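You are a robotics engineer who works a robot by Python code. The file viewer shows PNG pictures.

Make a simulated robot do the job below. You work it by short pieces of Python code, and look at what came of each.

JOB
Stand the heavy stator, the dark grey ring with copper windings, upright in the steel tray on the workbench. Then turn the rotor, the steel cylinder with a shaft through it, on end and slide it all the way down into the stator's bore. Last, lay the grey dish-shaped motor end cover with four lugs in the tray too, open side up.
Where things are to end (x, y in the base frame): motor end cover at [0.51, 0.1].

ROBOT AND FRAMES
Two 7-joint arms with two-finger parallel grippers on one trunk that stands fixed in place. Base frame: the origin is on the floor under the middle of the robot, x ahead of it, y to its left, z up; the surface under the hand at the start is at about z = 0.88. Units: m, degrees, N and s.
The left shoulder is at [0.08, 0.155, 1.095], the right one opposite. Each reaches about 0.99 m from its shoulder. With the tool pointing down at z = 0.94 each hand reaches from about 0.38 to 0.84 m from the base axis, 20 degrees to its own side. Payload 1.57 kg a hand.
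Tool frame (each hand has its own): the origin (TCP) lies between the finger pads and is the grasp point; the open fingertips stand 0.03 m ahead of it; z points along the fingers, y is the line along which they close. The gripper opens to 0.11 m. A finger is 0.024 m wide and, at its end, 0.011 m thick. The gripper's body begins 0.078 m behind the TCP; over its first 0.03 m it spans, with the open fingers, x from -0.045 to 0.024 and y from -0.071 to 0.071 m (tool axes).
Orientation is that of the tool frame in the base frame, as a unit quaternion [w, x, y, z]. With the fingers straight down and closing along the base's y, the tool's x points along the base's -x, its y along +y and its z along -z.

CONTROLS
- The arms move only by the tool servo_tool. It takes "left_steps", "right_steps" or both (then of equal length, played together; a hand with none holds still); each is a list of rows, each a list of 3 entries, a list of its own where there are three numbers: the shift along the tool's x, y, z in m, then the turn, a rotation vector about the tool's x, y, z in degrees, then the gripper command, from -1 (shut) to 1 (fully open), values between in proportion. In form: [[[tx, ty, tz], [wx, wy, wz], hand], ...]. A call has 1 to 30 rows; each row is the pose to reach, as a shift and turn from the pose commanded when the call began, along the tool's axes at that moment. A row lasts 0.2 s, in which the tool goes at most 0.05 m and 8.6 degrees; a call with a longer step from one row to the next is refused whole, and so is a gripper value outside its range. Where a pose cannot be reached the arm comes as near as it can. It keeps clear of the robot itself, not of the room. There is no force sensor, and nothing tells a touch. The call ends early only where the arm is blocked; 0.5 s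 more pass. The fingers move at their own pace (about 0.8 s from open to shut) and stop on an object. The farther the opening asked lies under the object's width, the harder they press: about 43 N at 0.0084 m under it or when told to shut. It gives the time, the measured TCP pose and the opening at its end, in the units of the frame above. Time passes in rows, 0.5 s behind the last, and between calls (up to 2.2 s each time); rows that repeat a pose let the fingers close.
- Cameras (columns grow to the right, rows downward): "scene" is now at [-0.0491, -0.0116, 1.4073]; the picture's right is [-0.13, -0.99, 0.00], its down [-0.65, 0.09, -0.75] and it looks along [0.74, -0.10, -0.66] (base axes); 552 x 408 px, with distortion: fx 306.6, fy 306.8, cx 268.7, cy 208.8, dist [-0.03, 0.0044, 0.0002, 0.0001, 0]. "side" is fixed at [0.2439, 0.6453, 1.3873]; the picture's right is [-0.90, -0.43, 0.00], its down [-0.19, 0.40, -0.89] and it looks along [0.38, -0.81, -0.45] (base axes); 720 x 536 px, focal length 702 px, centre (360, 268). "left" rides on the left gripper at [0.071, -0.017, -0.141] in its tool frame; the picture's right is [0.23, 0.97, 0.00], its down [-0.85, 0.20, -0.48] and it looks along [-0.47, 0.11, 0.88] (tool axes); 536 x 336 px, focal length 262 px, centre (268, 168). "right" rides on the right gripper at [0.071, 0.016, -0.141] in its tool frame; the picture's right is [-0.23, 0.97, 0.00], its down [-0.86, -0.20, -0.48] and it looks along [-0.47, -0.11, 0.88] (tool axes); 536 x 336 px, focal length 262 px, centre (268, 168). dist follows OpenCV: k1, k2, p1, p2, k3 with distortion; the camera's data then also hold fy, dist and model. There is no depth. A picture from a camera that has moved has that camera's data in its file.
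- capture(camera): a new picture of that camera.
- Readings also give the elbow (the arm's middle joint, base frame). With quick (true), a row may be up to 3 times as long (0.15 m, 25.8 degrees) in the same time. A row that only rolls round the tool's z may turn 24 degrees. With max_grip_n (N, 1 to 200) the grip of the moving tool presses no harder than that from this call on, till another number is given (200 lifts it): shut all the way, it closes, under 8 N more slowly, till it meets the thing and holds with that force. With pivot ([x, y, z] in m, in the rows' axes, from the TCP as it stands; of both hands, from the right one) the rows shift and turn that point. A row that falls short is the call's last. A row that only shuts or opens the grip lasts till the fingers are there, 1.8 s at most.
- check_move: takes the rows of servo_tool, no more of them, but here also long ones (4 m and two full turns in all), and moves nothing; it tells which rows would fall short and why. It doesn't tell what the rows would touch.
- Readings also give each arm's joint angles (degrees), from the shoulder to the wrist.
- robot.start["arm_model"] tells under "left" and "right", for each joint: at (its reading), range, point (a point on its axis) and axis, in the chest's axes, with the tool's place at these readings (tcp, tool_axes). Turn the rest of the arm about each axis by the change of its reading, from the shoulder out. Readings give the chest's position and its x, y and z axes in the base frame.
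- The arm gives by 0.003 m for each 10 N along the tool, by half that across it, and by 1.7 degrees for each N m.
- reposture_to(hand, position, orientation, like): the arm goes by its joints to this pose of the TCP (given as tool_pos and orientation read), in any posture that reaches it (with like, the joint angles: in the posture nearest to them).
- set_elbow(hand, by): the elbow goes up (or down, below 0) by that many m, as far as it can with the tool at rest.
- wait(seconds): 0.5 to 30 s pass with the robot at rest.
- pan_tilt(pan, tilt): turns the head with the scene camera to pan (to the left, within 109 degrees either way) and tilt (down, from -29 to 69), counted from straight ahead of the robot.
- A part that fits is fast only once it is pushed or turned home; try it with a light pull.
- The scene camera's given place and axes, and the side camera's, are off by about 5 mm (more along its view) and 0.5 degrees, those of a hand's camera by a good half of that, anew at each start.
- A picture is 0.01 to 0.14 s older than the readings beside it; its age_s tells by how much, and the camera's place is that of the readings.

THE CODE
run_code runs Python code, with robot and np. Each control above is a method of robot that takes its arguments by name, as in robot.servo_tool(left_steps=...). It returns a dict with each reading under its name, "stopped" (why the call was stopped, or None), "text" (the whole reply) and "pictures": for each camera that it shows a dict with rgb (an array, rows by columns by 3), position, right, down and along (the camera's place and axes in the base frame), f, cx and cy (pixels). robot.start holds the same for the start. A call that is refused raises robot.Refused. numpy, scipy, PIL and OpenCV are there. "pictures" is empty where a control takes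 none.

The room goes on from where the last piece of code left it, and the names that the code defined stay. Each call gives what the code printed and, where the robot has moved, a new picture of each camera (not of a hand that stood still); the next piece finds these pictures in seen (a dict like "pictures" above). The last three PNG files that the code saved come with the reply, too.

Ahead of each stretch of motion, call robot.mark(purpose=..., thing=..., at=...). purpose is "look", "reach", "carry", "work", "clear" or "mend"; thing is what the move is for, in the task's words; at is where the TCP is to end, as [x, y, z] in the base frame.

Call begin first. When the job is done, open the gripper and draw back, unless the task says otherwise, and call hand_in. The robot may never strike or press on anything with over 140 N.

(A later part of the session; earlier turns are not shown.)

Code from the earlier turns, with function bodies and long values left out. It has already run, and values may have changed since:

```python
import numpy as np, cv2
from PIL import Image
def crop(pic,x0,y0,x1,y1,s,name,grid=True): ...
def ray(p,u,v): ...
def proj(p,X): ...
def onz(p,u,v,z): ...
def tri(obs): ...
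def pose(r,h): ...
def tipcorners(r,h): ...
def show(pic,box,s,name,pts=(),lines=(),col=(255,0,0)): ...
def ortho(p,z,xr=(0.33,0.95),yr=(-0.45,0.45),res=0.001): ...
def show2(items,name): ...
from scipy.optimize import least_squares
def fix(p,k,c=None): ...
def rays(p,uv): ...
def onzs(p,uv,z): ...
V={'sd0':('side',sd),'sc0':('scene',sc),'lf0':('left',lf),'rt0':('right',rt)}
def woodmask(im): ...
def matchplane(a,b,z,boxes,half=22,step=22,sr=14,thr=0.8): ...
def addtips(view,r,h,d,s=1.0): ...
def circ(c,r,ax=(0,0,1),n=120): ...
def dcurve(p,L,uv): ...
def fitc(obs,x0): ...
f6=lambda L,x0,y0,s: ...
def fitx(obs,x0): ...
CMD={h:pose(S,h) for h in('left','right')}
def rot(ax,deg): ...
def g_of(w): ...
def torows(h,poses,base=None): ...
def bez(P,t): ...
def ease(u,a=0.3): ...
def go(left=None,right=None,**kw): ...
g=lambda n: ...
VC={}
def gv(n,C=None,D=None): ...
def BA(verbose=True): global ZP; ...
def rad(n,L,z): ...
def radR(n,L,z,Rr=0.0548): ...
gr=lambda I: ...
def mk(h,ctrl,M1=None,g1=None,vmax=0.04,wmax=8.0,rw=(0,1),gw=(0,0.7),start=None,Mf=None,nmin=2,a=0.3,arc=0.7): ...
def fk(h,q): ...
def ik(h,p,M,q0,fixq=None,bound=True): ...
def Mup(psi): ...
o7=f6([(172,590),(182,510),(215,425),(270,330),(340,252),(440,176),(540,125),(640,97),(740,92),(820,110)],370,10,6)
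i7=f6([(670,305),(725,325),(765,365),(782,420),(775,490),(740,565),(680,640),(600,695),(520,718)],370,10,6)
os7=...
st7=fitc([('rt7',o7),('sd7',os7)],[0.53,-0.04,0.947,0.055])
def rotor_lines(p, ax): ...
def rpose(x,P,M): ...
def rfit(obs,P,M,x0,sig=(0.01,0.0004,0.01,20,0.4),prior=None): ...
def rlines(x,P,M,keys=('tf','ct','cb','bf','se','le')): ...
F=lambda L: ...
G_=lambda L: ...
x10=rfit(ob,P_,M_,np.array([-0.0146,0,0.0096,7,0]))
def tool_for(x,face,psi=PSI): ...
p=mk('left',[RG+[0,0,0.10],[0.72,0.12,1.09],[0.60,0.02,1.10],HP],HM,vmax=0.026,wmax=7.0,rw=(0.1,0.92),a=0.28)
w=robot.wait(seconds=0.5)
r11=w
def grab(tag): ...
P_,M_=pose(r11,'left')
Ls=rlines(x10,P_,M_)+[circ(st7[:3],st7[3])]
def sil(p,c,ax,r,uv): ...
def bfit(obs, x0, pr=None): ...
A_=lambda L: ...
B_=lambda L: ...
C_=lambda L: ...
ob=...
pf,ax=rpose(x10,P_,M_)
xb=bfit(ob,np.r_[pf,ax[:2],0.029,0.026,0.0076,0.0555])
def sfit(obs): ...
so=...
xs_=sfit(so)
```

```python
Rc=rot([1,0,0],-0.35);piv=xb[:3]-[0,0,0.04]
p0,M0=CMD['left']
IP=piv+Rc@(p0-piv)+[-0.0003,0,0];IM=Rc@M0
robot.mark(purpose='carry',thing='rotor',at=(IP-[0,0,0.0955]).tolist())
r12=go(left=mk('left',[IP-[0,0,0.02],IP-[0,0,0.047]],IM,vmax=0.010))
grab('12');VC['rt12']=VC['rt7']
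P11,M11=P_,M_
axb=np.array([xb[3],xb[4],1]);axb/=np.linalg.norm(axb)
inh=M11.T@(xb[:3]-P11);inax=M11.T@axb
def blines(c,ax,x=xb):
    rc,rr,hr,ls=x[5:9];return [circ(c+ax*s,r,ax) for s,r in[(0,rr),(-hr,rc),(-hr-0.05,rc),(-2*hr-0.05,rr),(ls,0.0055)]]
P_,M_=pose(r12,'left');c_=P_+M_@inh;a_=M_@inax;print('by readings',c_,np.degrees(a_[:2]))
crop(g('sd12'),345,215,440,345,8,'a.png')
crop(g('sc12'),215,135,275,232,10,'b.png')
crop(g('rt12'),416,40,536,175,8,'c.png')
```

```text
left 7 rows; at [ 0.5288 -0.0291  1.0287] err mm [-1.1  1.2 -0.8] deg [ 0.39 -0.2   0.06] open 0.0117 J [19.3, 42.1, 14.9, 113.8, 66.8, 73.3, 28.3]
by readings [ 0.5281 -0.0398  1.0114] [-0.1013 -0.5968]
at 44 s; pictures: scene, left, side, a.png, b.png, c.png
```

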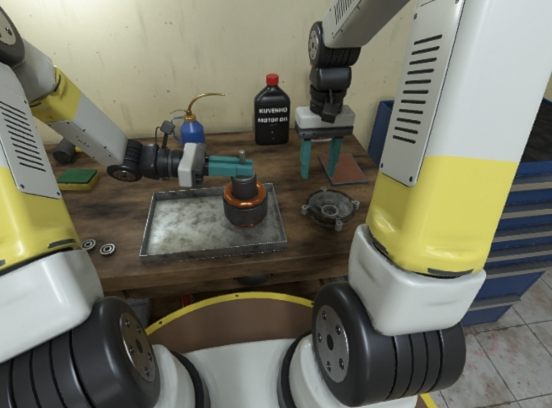

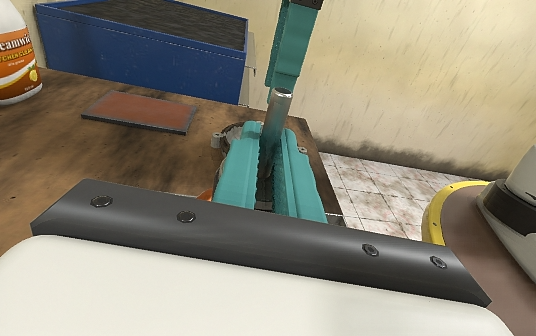

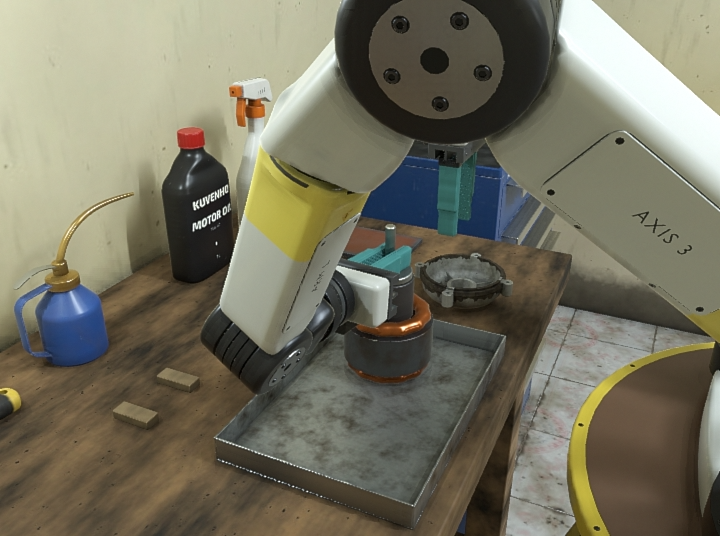

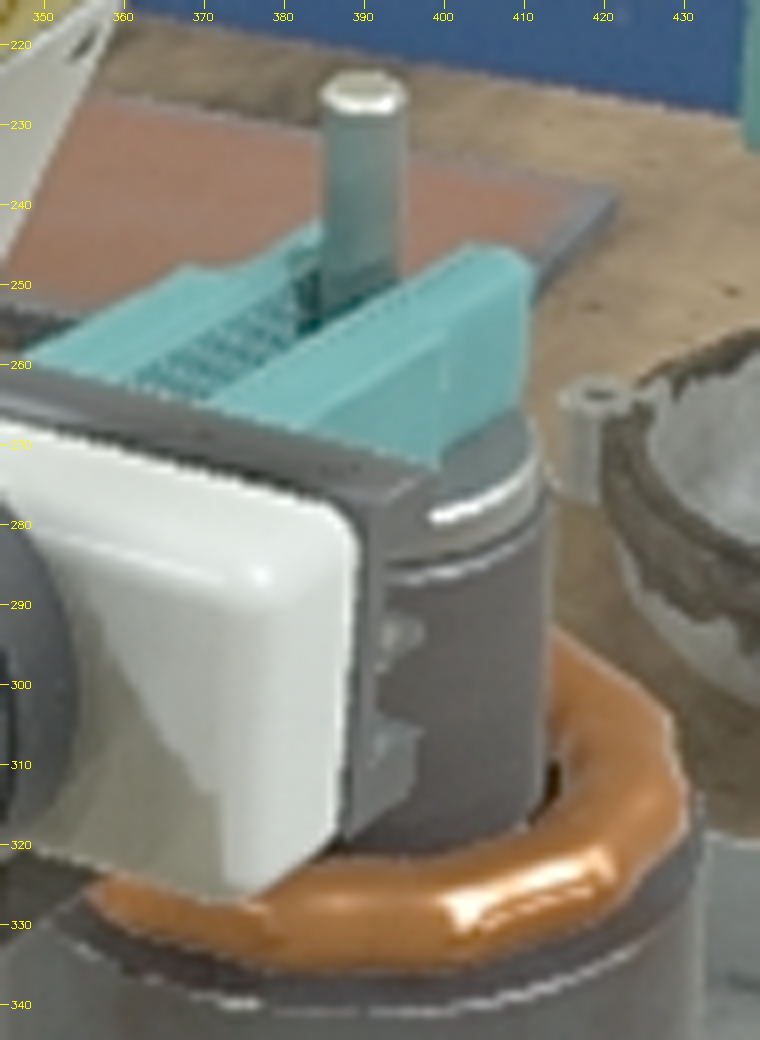

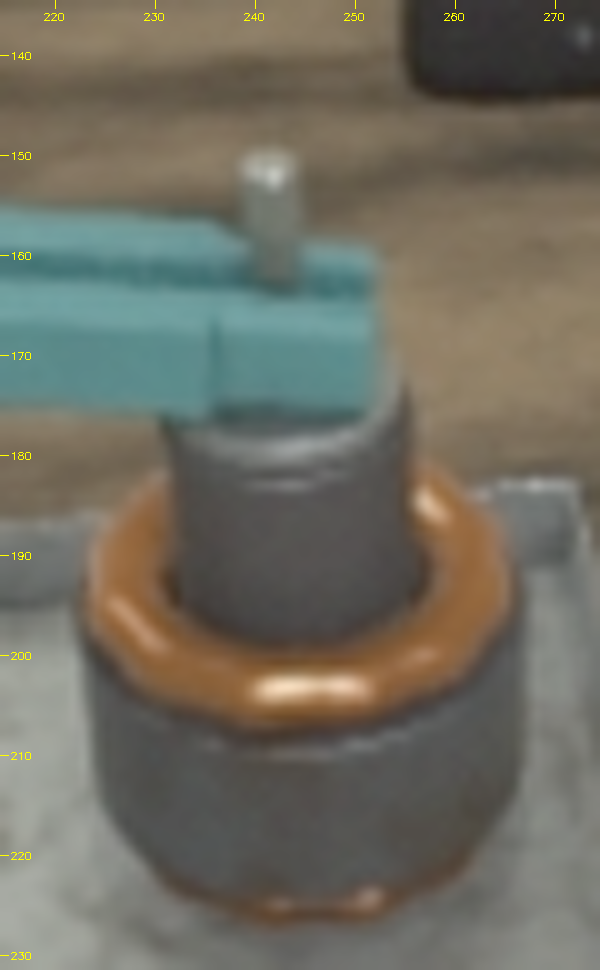

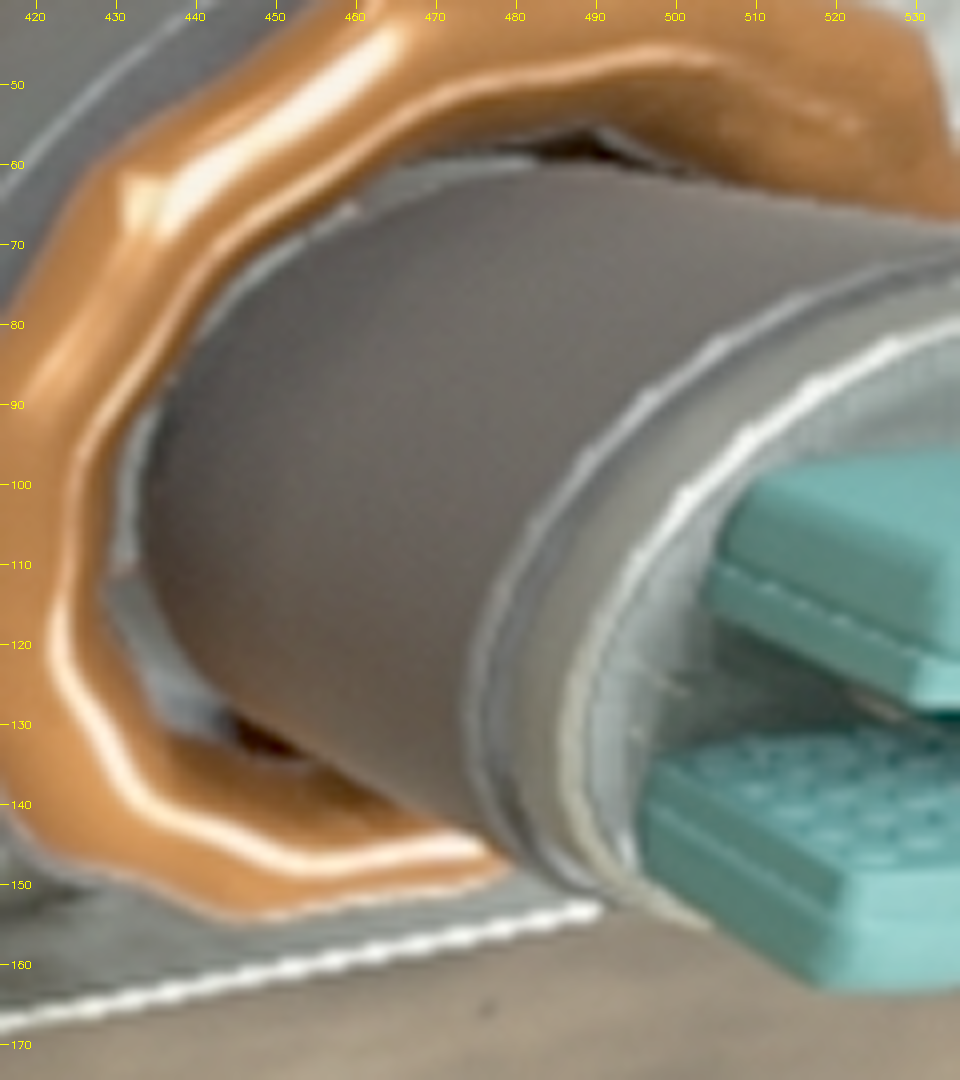

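```python
A_=lambda L:f6(L,345,215,8);B_=lambda L:f6(L,215,135,10);C_=lambda L:f6(L,416,40,8)
ob=[('sd12','le*',A_([(363,88)]),0.5),('sd12','shaft',A_([(322,170),(405,170),(323,290),(400,270)]),0.5),('sd12','tf',A_([(440,517),(490,498),(525,472)]),0.6),
('sd12','ct',A_([(400,578),(450,570),(500,548)]),0.6),('sd12','core',A_([(552,600),(549,680),(546,750)]),0.5),
('sc12','le*',B_([(270,163)]),0.5),('sc12','core',B_([(171,500),(414,490)]),0.5),('sc12','ct',B_([(280,485),(335,475)]),0.5),
('rt12','cb',C_([(138,510),(145,440),(180,370),(235,302),(310,240),(390,198),(470,172),(540,166),(155,600),(195,675)]),0.6),
('rt12','ct',C_([(470,720),(480,640),(525,535),(585,460),(650,398),(720,345),(800,297),(480,800),(520,860)]),0.7),
('rt12','tf',C_([(572,740),(590,650),(635,560),(685,498),(750,437),(815,390),(890,350),(580,820)]),0.8),
('rt12','core',C_([(700,177),(850,203),(940,218),(330,763),(420,810)]),0.6)]
xb2=bfit(ob,np.r_[c_,a_[:2],xb[5:]])
for h in(0,0.0576): print(h,'axis minus bore centre mm',((xb2[:2]-xb2[3:5]*h-xs_[:2])*1000).round(2))
print(np.linalg.norm(onzs(gv('rt12'),C_([(400,163),(470,157),(535,158)]),xs_[2])[:,:2]-xs_[:2],axis=1))
```

```text
face [ 0.528  -0.039   1.0128] tilt deg [0.2  1.18] dims [0.0291 0.0261 0.0076 0.0562] sd [0.0002 0.0002 0.0004] [0.25 0.35]
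[-0.1  0.2 -0.5  0.4 -0.9 -0.5  0.8  0.4  0.3  0.3  0.3 -0.6 -0.2 -0.3 -0.6 -0.4  0.3 -0.1 -0.9  0.7  0.2  0.1  2.2  2.   1.3  0.5 -0.4 -0.6 -0.8
 -2.  -0.5 -0.4  0.1  0.4 -0.4 -0.9 -1.1 -0.8  0.2  0.1 -0.1  0.1  0.3  0.  -0.2 -0.4 -0.7  0.6  1.5  1.1  1.   0.9  0.2  0.3  0.2 -0.1  0.7]
0 axis minus bore centre mm [-0.94  0.9 ]
0.0576 axis minus bore centre mm [-1.15 -0.28]
[0.03   0.0297 0.0302]
at 44 s; pictures: none, as the robot has not moved
```

```python
robot.mark(purpose='work',thing='rotor',at=(IP+[0.001,0,-0.0945]).tolist())
p0=CMD['left'][0].copy()
r13=go(left=mk('left',[p0+[0.001,0,-0.002],p0+[0.001,0,-0.008],p0+[0.001,0,-0.019]],vmax=0.004))
grab('13');VC['rt13']=VC['rt7']
P_,M_=pose(r13,'left');c_=P_+M_@inh;a_=M_@inax;print('by readings',c_,np.degrees(a_[:2]))
def shift(a,b,sl):
    W=np.eye(2,3,dtype=np.float32);cc,W=cv2.findTransformECC(gr(V[a][1]['rgb'])[sl],gr(V[b][1]['rgb'])[sl],W,cv2.MOTION_TRANSLATION);return round(cc,3),W[:,2]
print('stator shift px',shift('rt11','rt13',np.s_[20:75,385:470]),shift('sd11','sd13',np.s_[345:386,380:436]))
show(g('rt13'),(376,15,536,175),6,'a.png',[],blines(c_,a_,xb2)[:2]+[circ(xs_[:3],xs_[3])])
```

```text
left 8 rows; at [ 0.5281 -0.0312  1.0201] err mm [-2.8 -0.9  9.6] deg [-0.5  -0.9  -0.04] open 0.0118 J [19.5, 44.0, 15.0, 113.2, 66.8, 73.5, 26.4]
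by readings [ 0.5276 -0.0422  1.003 ] [-0.804   0.2957]
stator shift px (0.95, array([-0.4945,  0.5808], dtype=float32)) (0.989, array([-0.21  , -0.0109], dtype=float32))
at 46 s; pictures: scene, left, side, a.png
```

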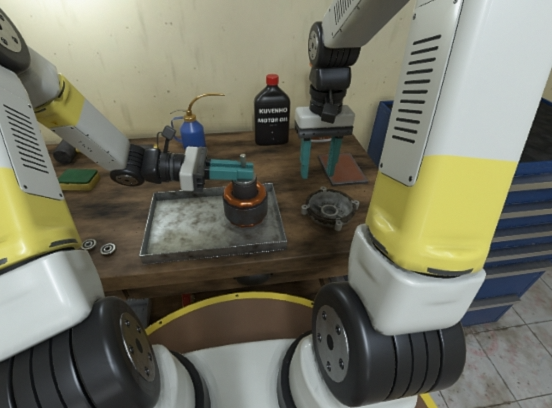

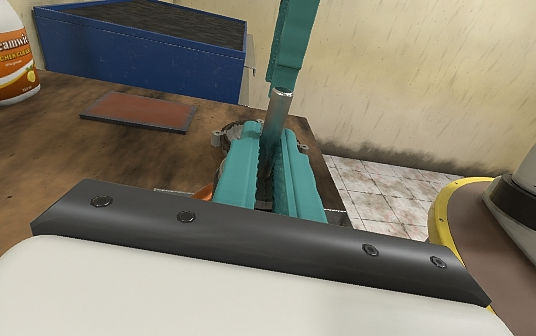

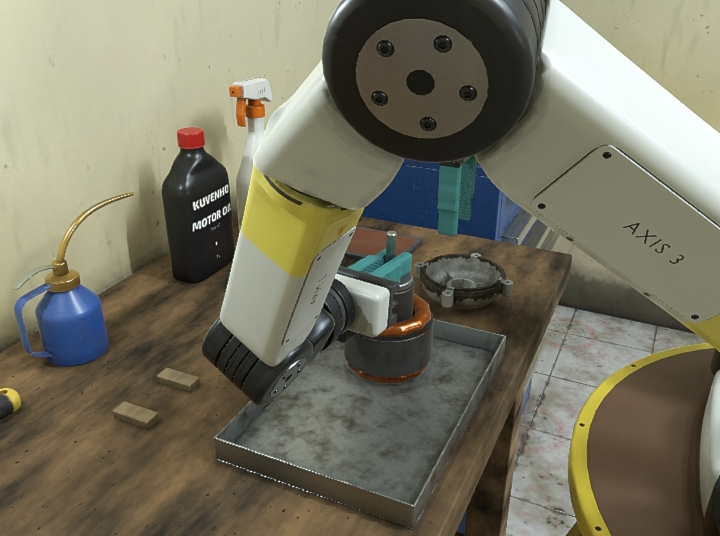

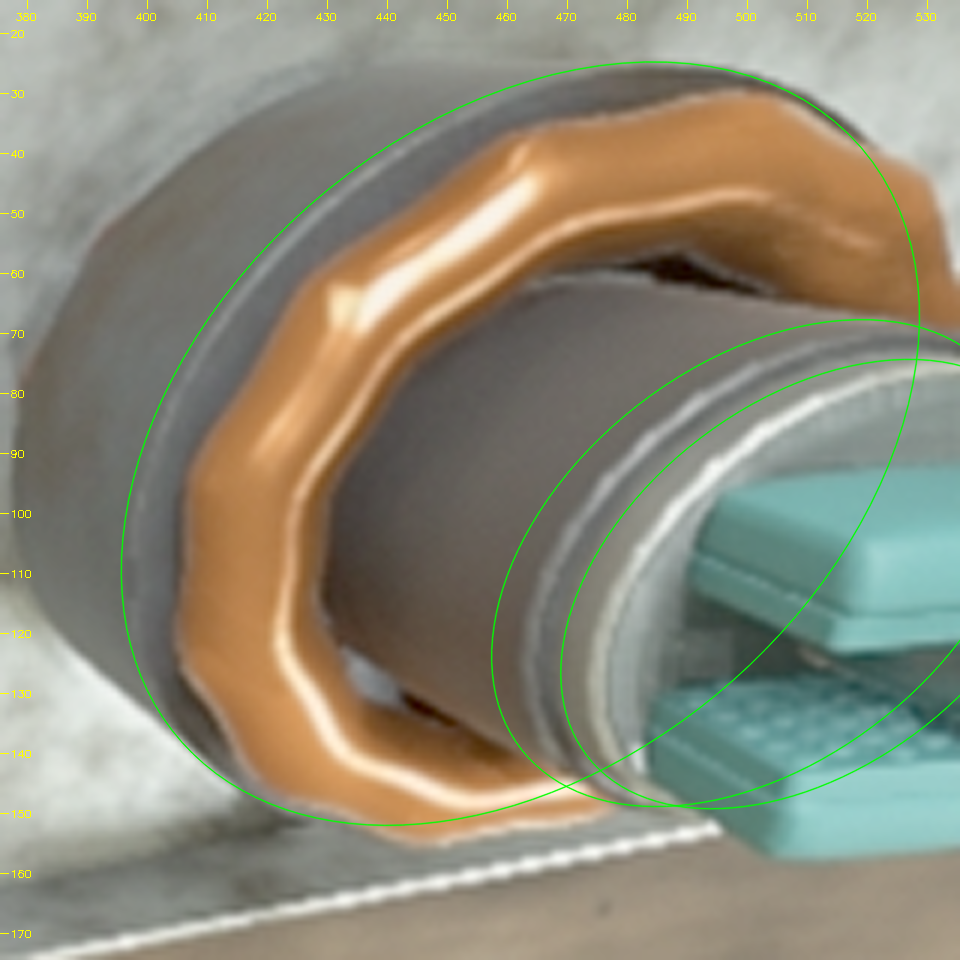

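```python
print(r13['text'])
crop(g('sd13'),340,220,440,350,8,'a.png')
crop(g('rt13'),396,20,536,165,7,'b.png')
Image.fromarray(cv2.resize(np.hstack([g('lf12')['rgb'][75:215,200:330],g('lf13')['rgb'][75:215,200:330]]),None,fx=6,fy=6,interpolation=cv2.INTER_CUBIC)).save('c.png')
print('bench shift in right camera',shift('rt11','rt13',np.s_[10:180,140:300]),shift('rt11','rt12',np.s_[10:180,140:300]),'tray',shift('rt11','rt13',np.s_[0:25,345:500]))
for n in('rt7','rt11','rt12','rt13'): print(V[n][1]['position'],V[n][1]['along'])
```

```text
time: 45.5
left_tool_pos: [0.5281, -0.0312, 1.0201]
left_orientation: [-0.493, -0.495, 0.549, -0.46]
left_opening: 0.0118
left_joint angles: [19.5, 44.0, 15.0, 113.2, 66.8, 73.5, 26.4]
left_elbow: [0.3637, 0.284, 1.3311]
right_tool_pos: [0.503, -0.2039, 1.0399]
right_orientation: [0.0, 0.001, 1.0, -0.001]
right_opening: 0.0494
right_joint angles: [-3.3, 12.3, -6.6, 115.1, -9.9, 52.4, 2.9]
right_elbow: [0.1997, -0.2129, 1.4641]
left joints allow a turn about the tool's z of: [300.0, -150.0]
chest position: [0.0823, -0.0003, 1.0947]
chest axes: [[1.0, 0.0, -0.0022], [0.0, 1.0, -0.0002], [0.0022, 0.0002, 1.0]]
head pan, tilt: [-7.5, 41.2]
bench shift in right camera (0.987, array([0.0951, 0.4396], dtype=float32)) (0.999, array([0.0499, 0.0152], dtype=float32)) tray (0.578, array([-0.0127, -0.405 ], dtype=float32))
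[ 0.4323 -0.1896  1.1797] [ 0.4665 -0.111  -0.8776]
[ 0.4324 -0.1892  1.1797] [ 0.4664 -0.1112 -0.8776]
[ 0.4324 -0.1892  1.1798] [ 0.4665 -0.1112 -0.8775]
[ 0.4328 -0.188   1.1805] [ 0.4653 -0.1107 -0.8782]
at 46 s; pictures: a.png, b.png, c.png
```

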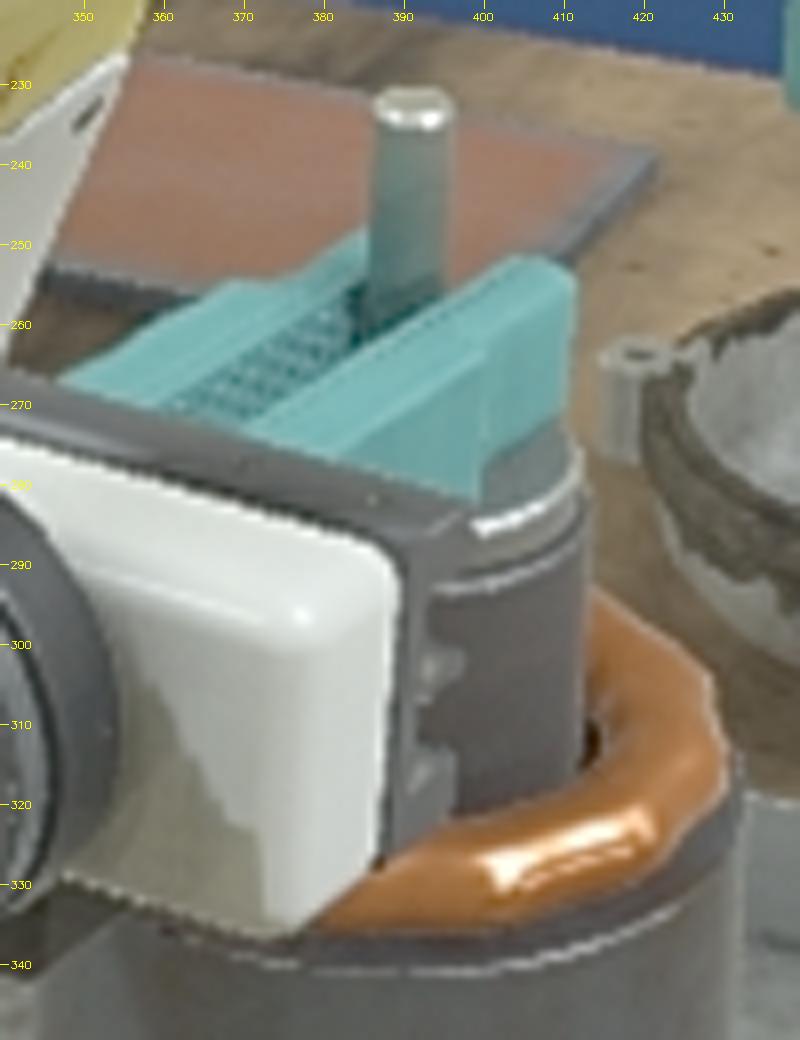

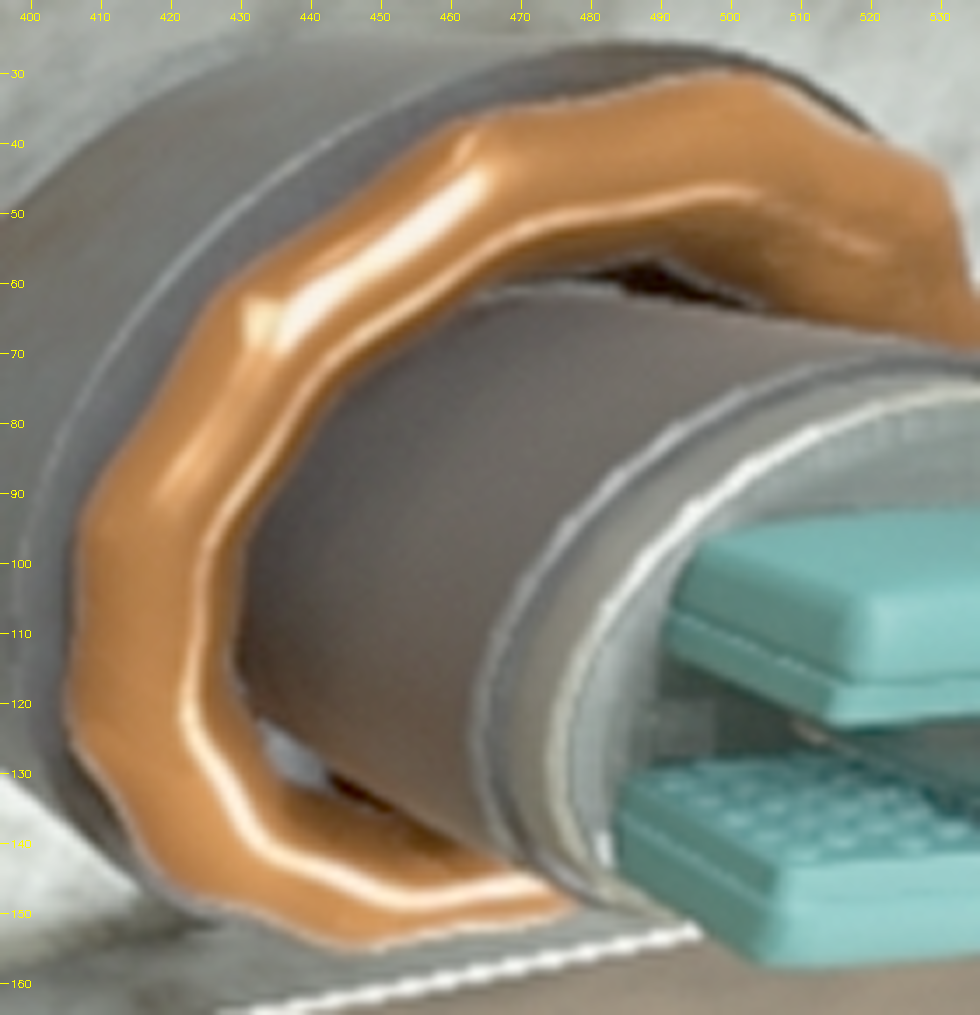

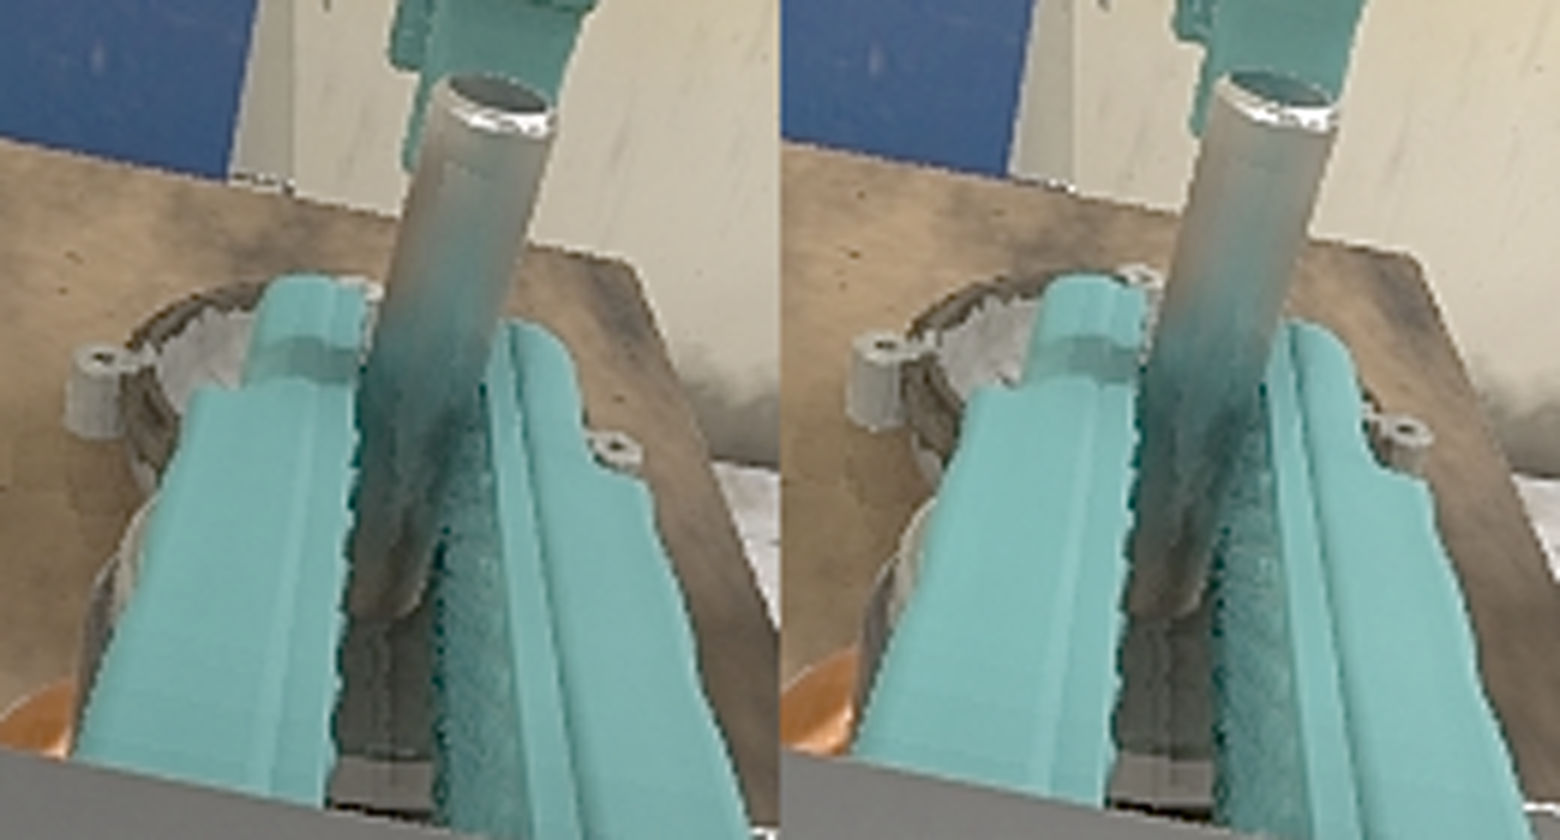

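```python
from scipy.ndimage import map_coordinates,gaussian_filter
def snap(n,uv,nrm,rng=2.0,mode='edge',along=2.0):
    I=gaussian_filter(np.log(V[n][1]['rgb'].astype(float)+12),(0.5,0.5,0));out=[]
    for q,d in zip(np.asarray(uv,float),nrm):
        t=np.arange(-rng-0.6,rng+0.61,0.1);tg=np.array([-d[1],d[0]])
        pr=np.mean([[map_coordinates(I[...,c],[(q+tg*a_)[1]+t*d[1],(q+tg*a_)[0]+t*d[0]],order=3,mode='nearest') for c in range(3)] for a_ in np.linspace(-along,along,5)],0)
        s=np.linalg.norm(np.gradient(pr,axis=1),axis=0) if mode=='edge' else pr.mean(0)
        i=6+s[6:-6].argmax();out.append((*(q+t[i]*d),t[i],s[i]))
    return np.array(out)
def silpts(n,c,ax,r,ss,side):
    p=gv(n);out=[];nr=[]
    for s in ss:
        C=c+ax*s;v=p['position']-C;vp=v-(v@ax)*ax;D=np.linalg.norm(vp);e1=vp/D;e2=np.cross(ax,e1)
        X=C+r*(r/D*e1+side*np.sqrt(1-(r/D)**2)*e2);q=proj(p,X)[0];tq=proj(p,X+ax*0.001)[0]-q;tq/=np.linalg.norm(tq);d=np.array([-tq[1],tq[0]])
        if d@(q-proj(p,C)[0])<0:d=-d
        out.append(q);nr.append(d)
    return np.array(out),np.array(nr)
Z=np.array([0,0,1.])
def report(n,c,ax,r,ss,lab,rng=2.0,sides=(1,-1)):
    res={}
    for side in sides:
        q,nr=silpts(n,c,ax,r,ss,side);o=snap(n,q,nr,rng,along=1.0)
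        sc_=((c-gv(n)['position'])@gv(n)['along'])/gv(n)['f']*1000
        e=sil(gv(n),c,ax,r,o[:,:2])*sc_;res[side]=e;print(n,lab,side,e.round(2),(o[:,3]*10).round(2))
    v=gv(n)['position']-c;e2=np.cross(Z,v);e2/=np.linalg.norm(e2);print('   + side is toward',e2[:2].round(2))
    return res
for t in('11','12','13'): VC['rt'+t]=VC['rt7']+0
# the right camera did not move as its readings say in the last picture: keep the earlier pose
V['rt13']=('right',dict(V['rt12'][1],rgb=V['rt13'][1]['rgb']))
C0=np.r_[xs_[:2],0]
for n in('sd11','sc11','rt11','sd13','sc13','rt13'): report(n,C0,Z,0.055,np.linspace(0.903,0.94,6),'stator')
for n,ss in(('sc11',(1.008,1.048)),('rt11',(1.008,1.02)),('sd11',(1.008,1.048)),('sc12',(0.975,1.0)),('rt12',(0.968,0.99)),('sd12',(0.968,1.0)),('sc13',(0.972,0.993)),('rt13',(0.966,0.99)),('sd13',(0.968,0.993))): report(n,C0,Z,0.029,np.linspace(*ss,6),'rotor',rng=3.5 if n[0]=='r' else 2)
for n,ss in(('sd11',(1.093,1.112)),('sc11',(1.093,1.112)),('sd12',(1.045,1.063)),('sc12',(1.045,1.063)),('sd13',(1.036,1.055)),('sc13',(1.036,1.055))): report(n,C0,Z,0.006,np.linspace(*ss,5),'shaft',rng=2.5 if n[1]=='d' else 1.5)
```

```text
sd11 stator 1 [-1.11 -1.48  0.98  0.49 -1.58 -1.58] [0.27 0.18 0.22 0.4  0.26 0.51]
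sd11 stator -1 [-1.75 -1.   -0.87 -0.86 -1.48 -0.98] [0.22 0.19 0.23 0.24 0.23 0.76]
   + side is toward [-0.92 -0.39]
sc11 stator 1 [-0.51  0.   -0.25 -0.5  -0.74 -0.98] [0.46 0.45 0.49 0.5  0.5  0.6 ]
sc11 stator -1 [-0.5  -0.49 -0.98 -0.73 -0.72 -0.72] [0.73 0.79 0.72 0.68 0.7  0.74]
   + side is toward [-0.05 -1.  ]
rt11 stator 1 [-0.61 -0.69 -0.58 -0.57 -0.92 -0.81] [0.98 0.92 0.98 0.86 1.31 1.41]
rt11 stator -1 [-0.16 -0.16 -0.53 -0.59 -1.15 -0.77] [0.31 0.32 0.28 0.18 0.54 0.81]
   + side is toward [ 0.85 -0.52]
sd13 stator 1 [-1.11 -1.6  -1.84  0.49  0.24 -1.58] [0.27 0.2  0.2  0.38 0.28 0.49]
sd13 stator -1 [-1.62  2.49 -2.48 -0.62 -0.37 -2.21] [0.22 0.1  0.28 0.63 1.07 1.17]
   + side is toward [-0.92 -0.39]
sc13 stator 1 [-0.51  0.    0.   -0.5  -0.49 -0.98] [0.43 0.39 0.48 0.46 0.45 0.56]
sc13 stator -1 [-0.5  -0.49 -0.98 -0.73 -1.21 -0.72] [0.72 0.81 0.78 0.69 0.83 0.87]
   + side is toward [-0.05 -1.  ]
rt13 stator 1 [-0.1  -0.2  -0.1  -0.09 -0.55 -0.36] [0.9  0.97 0.91 0.91 1.16 1.41]
rt13 stator -1 [-1.37 -1.57 -1.52 -0.52 -1.44 -1.32] [0.11 0.13 0.1  0.21 0.35 0.67]
   + side is toward [ 0.85 -0.52]
sc11 rotor 1 [ 0.46  0.46  0.45  0.23 -0.22  0.  ] [0.56 0.61 0.62 0.55 0.47 0.45]
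sc11 rotor -1 [-0.91 -0.45 -0.45 -0.89 -0.66 -0.  ] [0.52 0.56 0.58 0.43 0.37 0.58]
   + side is toward [-0.05 -1.  ]
rt11 rotor 1 [0.45 0.64 0.57 0.56 0.55 0.61] [0.92 0.41 0.41 0.44 0.5  0.56]
rt11 rotor -1 [1.13 1.49 1.84 1.81 1.79 1.76] [0.26 0.26 0.26 0.23 0.17 0.13]
   + side is toward [ 0.85 -0.52]
sd11 rotor 1 [-0.24 -0.35 -0.58 -0.47 -1.16 -0.23] [0.27 0.35 0.28 0.23 0.18 0.25]
sd11 rotor -1 [-2.37 -0.83 -1.17  2.34  2.33  0.35] [0.06 0.05 0.19 0.25 0.05 0.11]
   + side is toward [-0.92 -0.39]
sc12 rotor 1 [-0.71 -0.95 -1.18 -1.17 -0.93 -0.93] [0.97 0.79 0.5  0.46 0.47 0.52]
sc12 rotor -1 [-0.    0.23  0.23 -0.    0.23  1.38] [0.32 0.41 0.53 0.51 0.39 0.53]
   + side is toward [-0.05 -1.  ]
rt12 rotor 1 [ 0.   -0.3   0.   -0.15  2.5   0.98] [1.29 0.52 0.95 0.82 0.55 0.61]
rt12 rotor -1 [1.38 1.8  1.58 1.48 1.45 1.54] [0.83 0.79 0.82 0.69 0.61 0.48]
   + side is toward [ 0.85 -0.52]
sd12 rotor 1 [ 1.44  1.56 -0.12  1.07  1.54  1.42] [0.4  0.37 0.36 0.4  0.3  0.26]
sd12 rotor -1 [ 2.42  2.41 -2.4  -2.4  -0.12  2.14] [0.36 0.06 0.05 0.1  0.03 0.01]
   + side is toward [-0.92 -0.39]
sc13 rotor 1 [ 0.   -0.71 -0.47  0.    0.23 -3.51] [0.76 0.96 0.73 0.54 0.46 0.44]
sc13 rotor -1 [-0.71 -0.71 -0.   -0.    0.23 -3.01] [0.24 0.3  0.38 0.56 0.61 0.31]
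   + side is toward [-0.05 -1.  ]
rt13 rotor 1 [ 1.55  1.29  1.49  1.24 -2.5   0.49] [1.24 0.73 0.95 0.71 0.26 0.64]
rt13 rotor -1 [ 0.27 -0.    0.25  0.31  0.3   0.53] [1.36 0.88 0.96 0.8  0.66 0.44]
   + side is toward [ 0.85 -0.52]
sd13 rotor 1 [ 0.72  1.32 -0.24 -0.36  1.07 -2.14] [0.44 0.29 0.32 0.33 0.34 0.42]
sd13 rotor -1 [-1.33 -2.41  2.41  2.4   0.96 -1.43] [0.04 0.09 0.06 0.03 0.01 0.04]
   + side is toward [-0.92 -0.39]
sd11 shaft 1 [0.11 0.45 0.56 0.67 0.56] [0.56 0.55 0.66 0.83 0.9 ]
sd11 shaft -1 [-0.56  0.    0.11 -0.11 -0.11] [0.58 0.54 0.59 0.96 0.99]
   + side is toward [-0.92 -0.39]
sc11 shaft 1 [-0.21  0.    0.42  0.63 -3.11] [0.42 0.26 0.2  0.17 0.31]
sc11 shaft -1 [0.42 0.21 0.21 1.04 0.62] [0.17 0.28 0.17 0.11 0.33]
   + side is toward [-0.05 -1.  ]
sd12 shaft 1 [-0.35 -0.46 -0.58  0.69  0.57] [0.2  0.28 0.2  0.23 0.23]
sd12 shaft -1 [-0.46 -0.46 -0.46 -0.58 -0.11] [0.64 0.39 0.28 0.23 0.32]
   + side is toward [-0.92 -0.39]
sc12 shaft 1 [-1.77 -1.99 -1.1  -1.09 -1.53] [0.27 0.05 0.22 0.33 0.43]
sc12 shaft -1 [1.77 3.3  1.32 1.97 1.74] [0.19 0.16 0.23 0.31 0.3 ]
   + side is toward [-0.05 -1.  ]
sd13 shaft 1 [ 0.7   0.81  0.93  0.69 -2.88] [0.18 0.2  0.2  0.15 0.33]
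sd13 shaft -1 [-1.52 -1.63 -1.51 -2.08 -2.19] [0.78 0.46 0.31 0.22 0.21]
   + side is toward [-0.92 -0.39]
sc13 shaft 1 [-0.22 -0.22  0.22  0.22 -0.44] [0.29 0.15 0.08 0.17 0.52]
sc13 shaft -1 [-0.   -0.   -3.33  0.66  0.44] [0.22 0.22 0.06 0.17 0.61]
   + side is toward [-0.05 -1.  ]
at 46 s; pictures: none, as the robot has not moved
```

```python
p0=CMD['left'][0].copy();print(p0)
tgt=np.array([p0[0]-0.0018,p0[1]-0.0014,1.018])
robot.mark(purpose='mend',thing='rotor',at=tgt.tolist())
r14=go(left=mk('left',[[p0[0]-0.0004,p0[1]-0.0003,1.018],tgt],vmax=0.0025))
grab('14');VC['rt14']=VC['rt7']
P_,M_=pose(r14,'left');c_=P_+M_@inh;a_=M_@inax;print('by readings',c_,np.degrees(a_[:2]))
print(r14['chest axes'],shift('rt11','rt14',np.s_[10:180,140:300]),'stator',shift('rt11','rt14',np.s_[20:60,385:470]))
V['rt14']=('right',dict(V['rt12'][1],rgb=V['rt14'][1]['rgb']))
Image.fromarray(cv2.resize(np.hstack([g('rt13')['rgb'][40:165,416:536],g('rt14')['rgb'][40:165,416:536]]),None,fx=6,fy=6,interpolation=cv2.INTER_CUBIC)).save('a.png')
```

```text
[ 0.5309 -0.0303  1.0105]
left 5 rows; at [ 0.5284 -0.0313  1.0203] err mm [-0.7  0.4  2.3] deg [-0.66 -0.61 -0.08] open 0.0117 J [19.6, 43.9, 15.1, 113.5, 67.0, 73.4, 26.5]
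by readings [ 0.5278 -0.0423  1.0032] [-0.5083  0.4521]
[[1.0, 0.0, -0.0032], [0.0, 1.0, 0.0], [0.0032, 0.0, 1.0]] (0.998, array([-0.0395, -0.1462], dtype=float32)) stator (0.966, array([-0.2289, -0.107 ], dtype=float32))
at 47 s; pictures: scene, side, a.png
```

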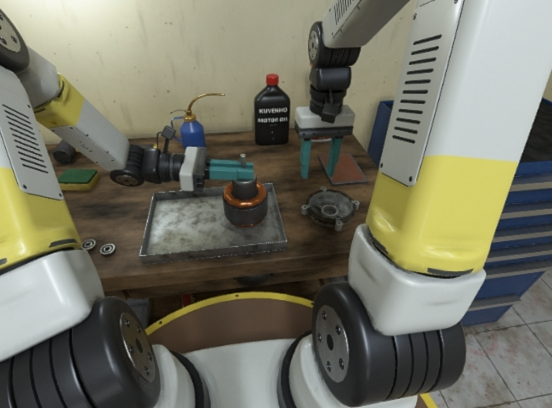

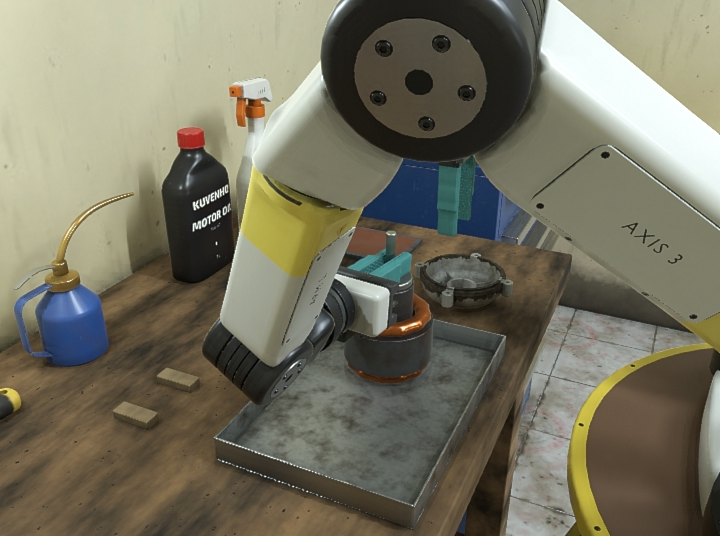

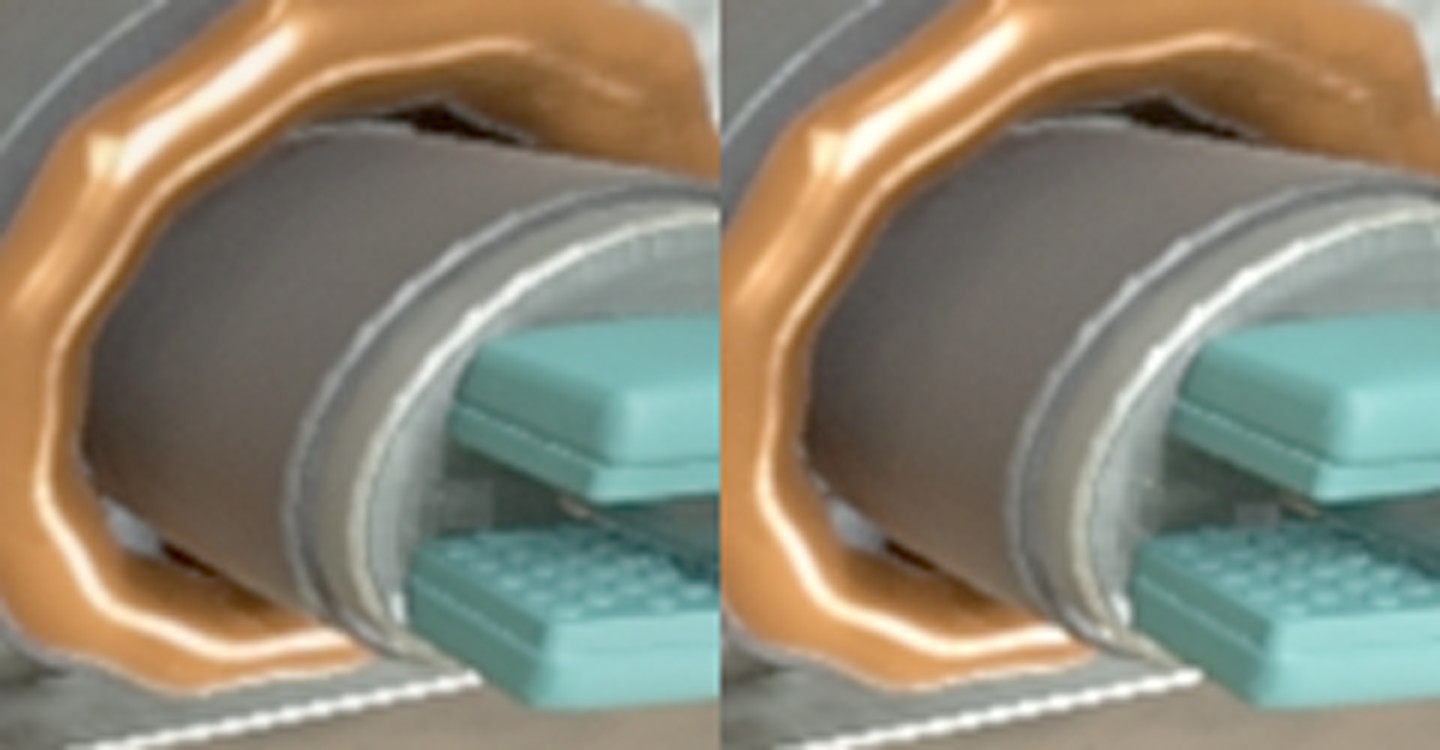

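```python
p0=CMD['left'][0].copy()
tgt=p0+[-0.0019,-0.0006,0.0008]
robot.mark(purpose='mend',thing='rotor',at=tgt.tolist())
r15=go(left=mk('left',[tgt],vmax=0.001))
grab('15');VC['rt15']=VC['rt7']
P_,M_=pose(r15,'left');c_=P_+M_@inh;a_=M_@inax;print('by readings',c_,np.degrees(a_[:2]))
print(r15['chest axes'],shift('rt11','rt15',np.s_[10:180,140:300]),'stator',shift('rt11','rt15',np.s_[20:60,385:470]))
V['rt15']=('right',dict(V['rt12'][1],rgb=V['rt15'][1]['rgb']))
Image.fromarray(cv2.resize(np.hstack([g('rt14')['rgb'][40:165,416:536],g('rt15')['rgb'][40:165,416:536]]),None,fx=6,fy=6,interpolation=cv2.INTER_CUBIC)).save('a.png')
print('rotor top in right cam',shift('rt14','rt15',np.s_[70:140,460:492]),'shaft in side',shift('sd14','sd15',np.s_[228:250,380:402]))
```

```text
left 4 rows; at [ 0.5274 -0.0306  1.0179] err mm [ 0.2  1.7 -0.9] deg [ 0.04 -0.43  0.39] open 0.0117 J [19.5, 43.6, 15.0, 114.0, 67.2, 72.6, 26.4]
by readings [ 0.5269 -0.0414  1.0007] [-0.3309 -0.2439]
[[1.0, 0.0, -0.0039], [0.0, 1.0, 0.0], [0.0039, 0.0, 1.0]] (0.997, array([-0.0512, -0.1943], dtype=float32)) stator (0.931, array([-0.0583, -0.4694], dtype=float32))
rotor top in right cam (0.98, array([-3.1916, -2.4287], dtype=float32)) shaft in side (0.974, array([0.8106, 1.6623], dtype=float32))
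at 48 s; pictures: scene, left, side, a.png
```

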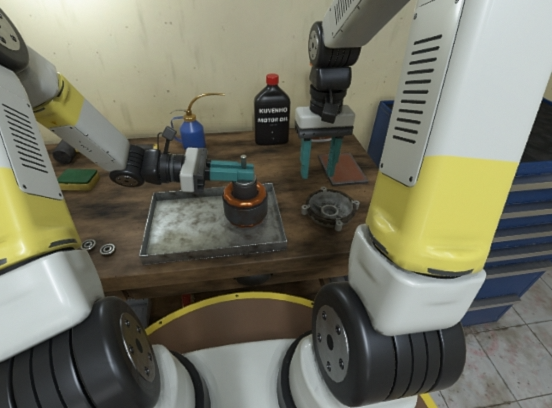

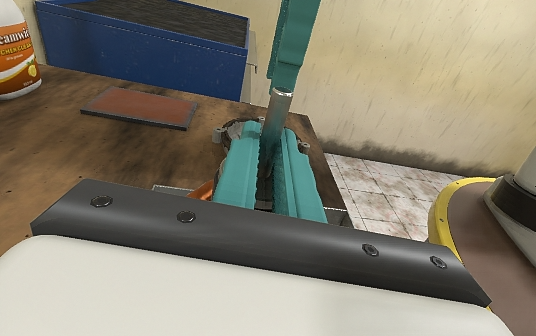

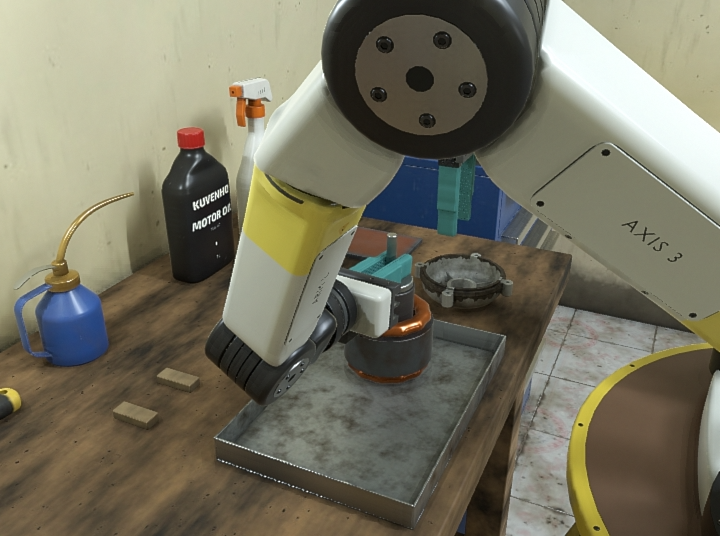

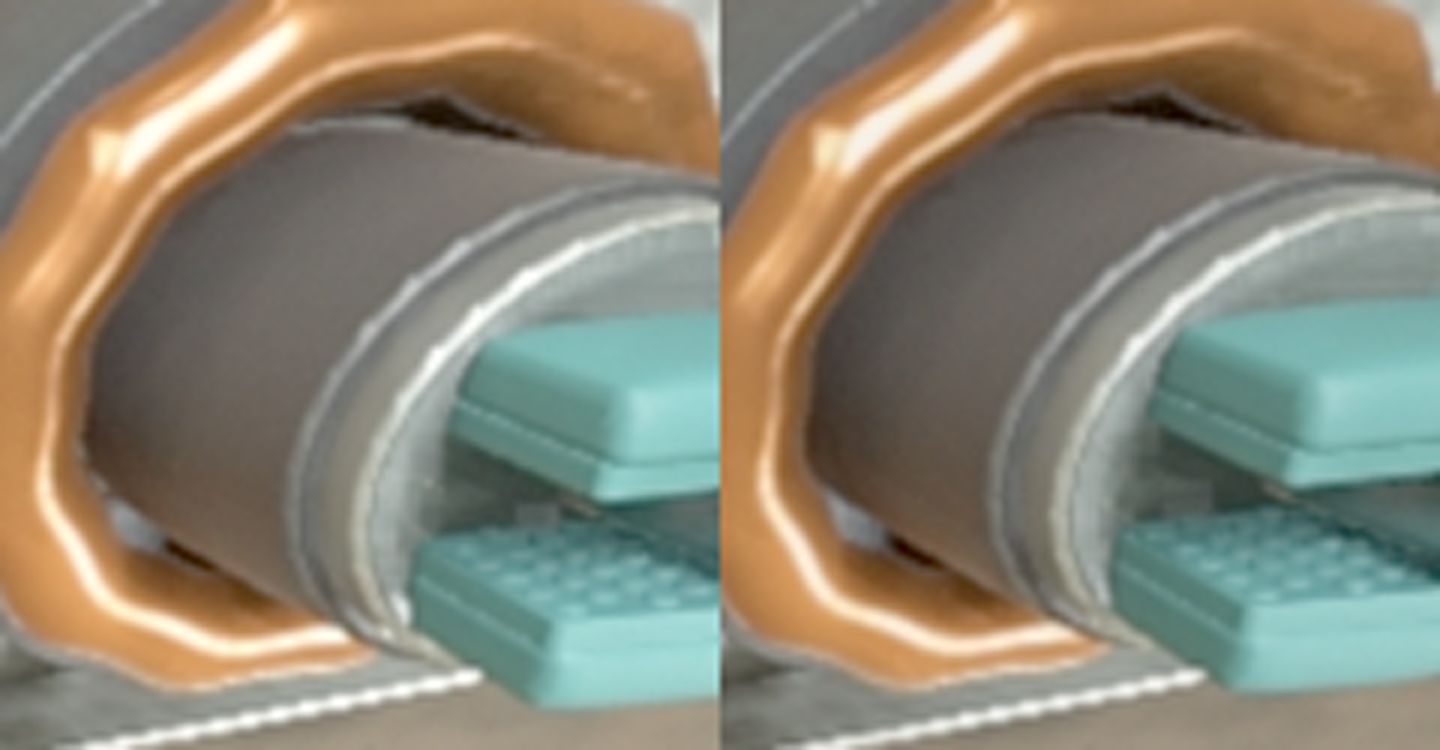

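```python
p0=CMD['left'][0].copy()
mid=np.array([0.5294,-0.0311,p0[2]-0.016]);end=np.array([0.5294,-0.0311,p0[2]-0.0355])
robot.mark(purpose='work',thing='rotor',at=end.tolist())
r16=go(left=mk('left',[[0.5290,-0.0313,p0[2]-0.005],mid],vmax=0.005))
ok=r16['left_tool_pos'][2]-mid[2]<0.002
if ok: r16=go(left=mk('left',[end],vmax=0.006))
grab('16');VC['rt16']=VC['rt7']
P_,M_=pose(r16,'left');c_=P_+M_@inh;a_=M_@inax;print('by readings',c_,np.degrees(a_[:2]))
print(r16['chest axes'],shift('rt11','rt16',np.s_[10:180,140:300]),'stator',shift('rt11','rt16',np.s_[20:60,385:470]))
crop(g('rt16'),376,15,536,175,6,'a.png')
crop(g('sc16'),195,150,275,232,10,'b.png')
```

```text
left 5 rows; at [ 0.5292 -0.0327  1.0042] err mm [-0.2 -1.6  1.4] deg [-0.06 -0.06 -0.05] open 0.0117 J [19.5, 45.7, 14.6, 113.2, 66.7, 72.5, 25.6]
left 5 rows; at [ 0.5293 -0.0308  0.9847] err mm [-0.1  0.3  1.4] deg [-0.05  0.05  0.07] open 0.0117 J [19.6, 48.3, 14.2, 112.4, 66.4, 72.0, 24.0]
by readings [ 0.5285 -0.0416  0.9675] [ 0.1471 -0.1494]
[[1.0, 0.0, -0.0035], [0.0, 1.0, 0.0], [0.0035, 0.0, 1.0]] (0.993, array([0.0373, 0.0393], dtype=float32)) stator (0.963, array([-0.0107, -0.2526], dtype=float32))
at 51 s; pictures: scene, left, side, a.png, b.png
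```

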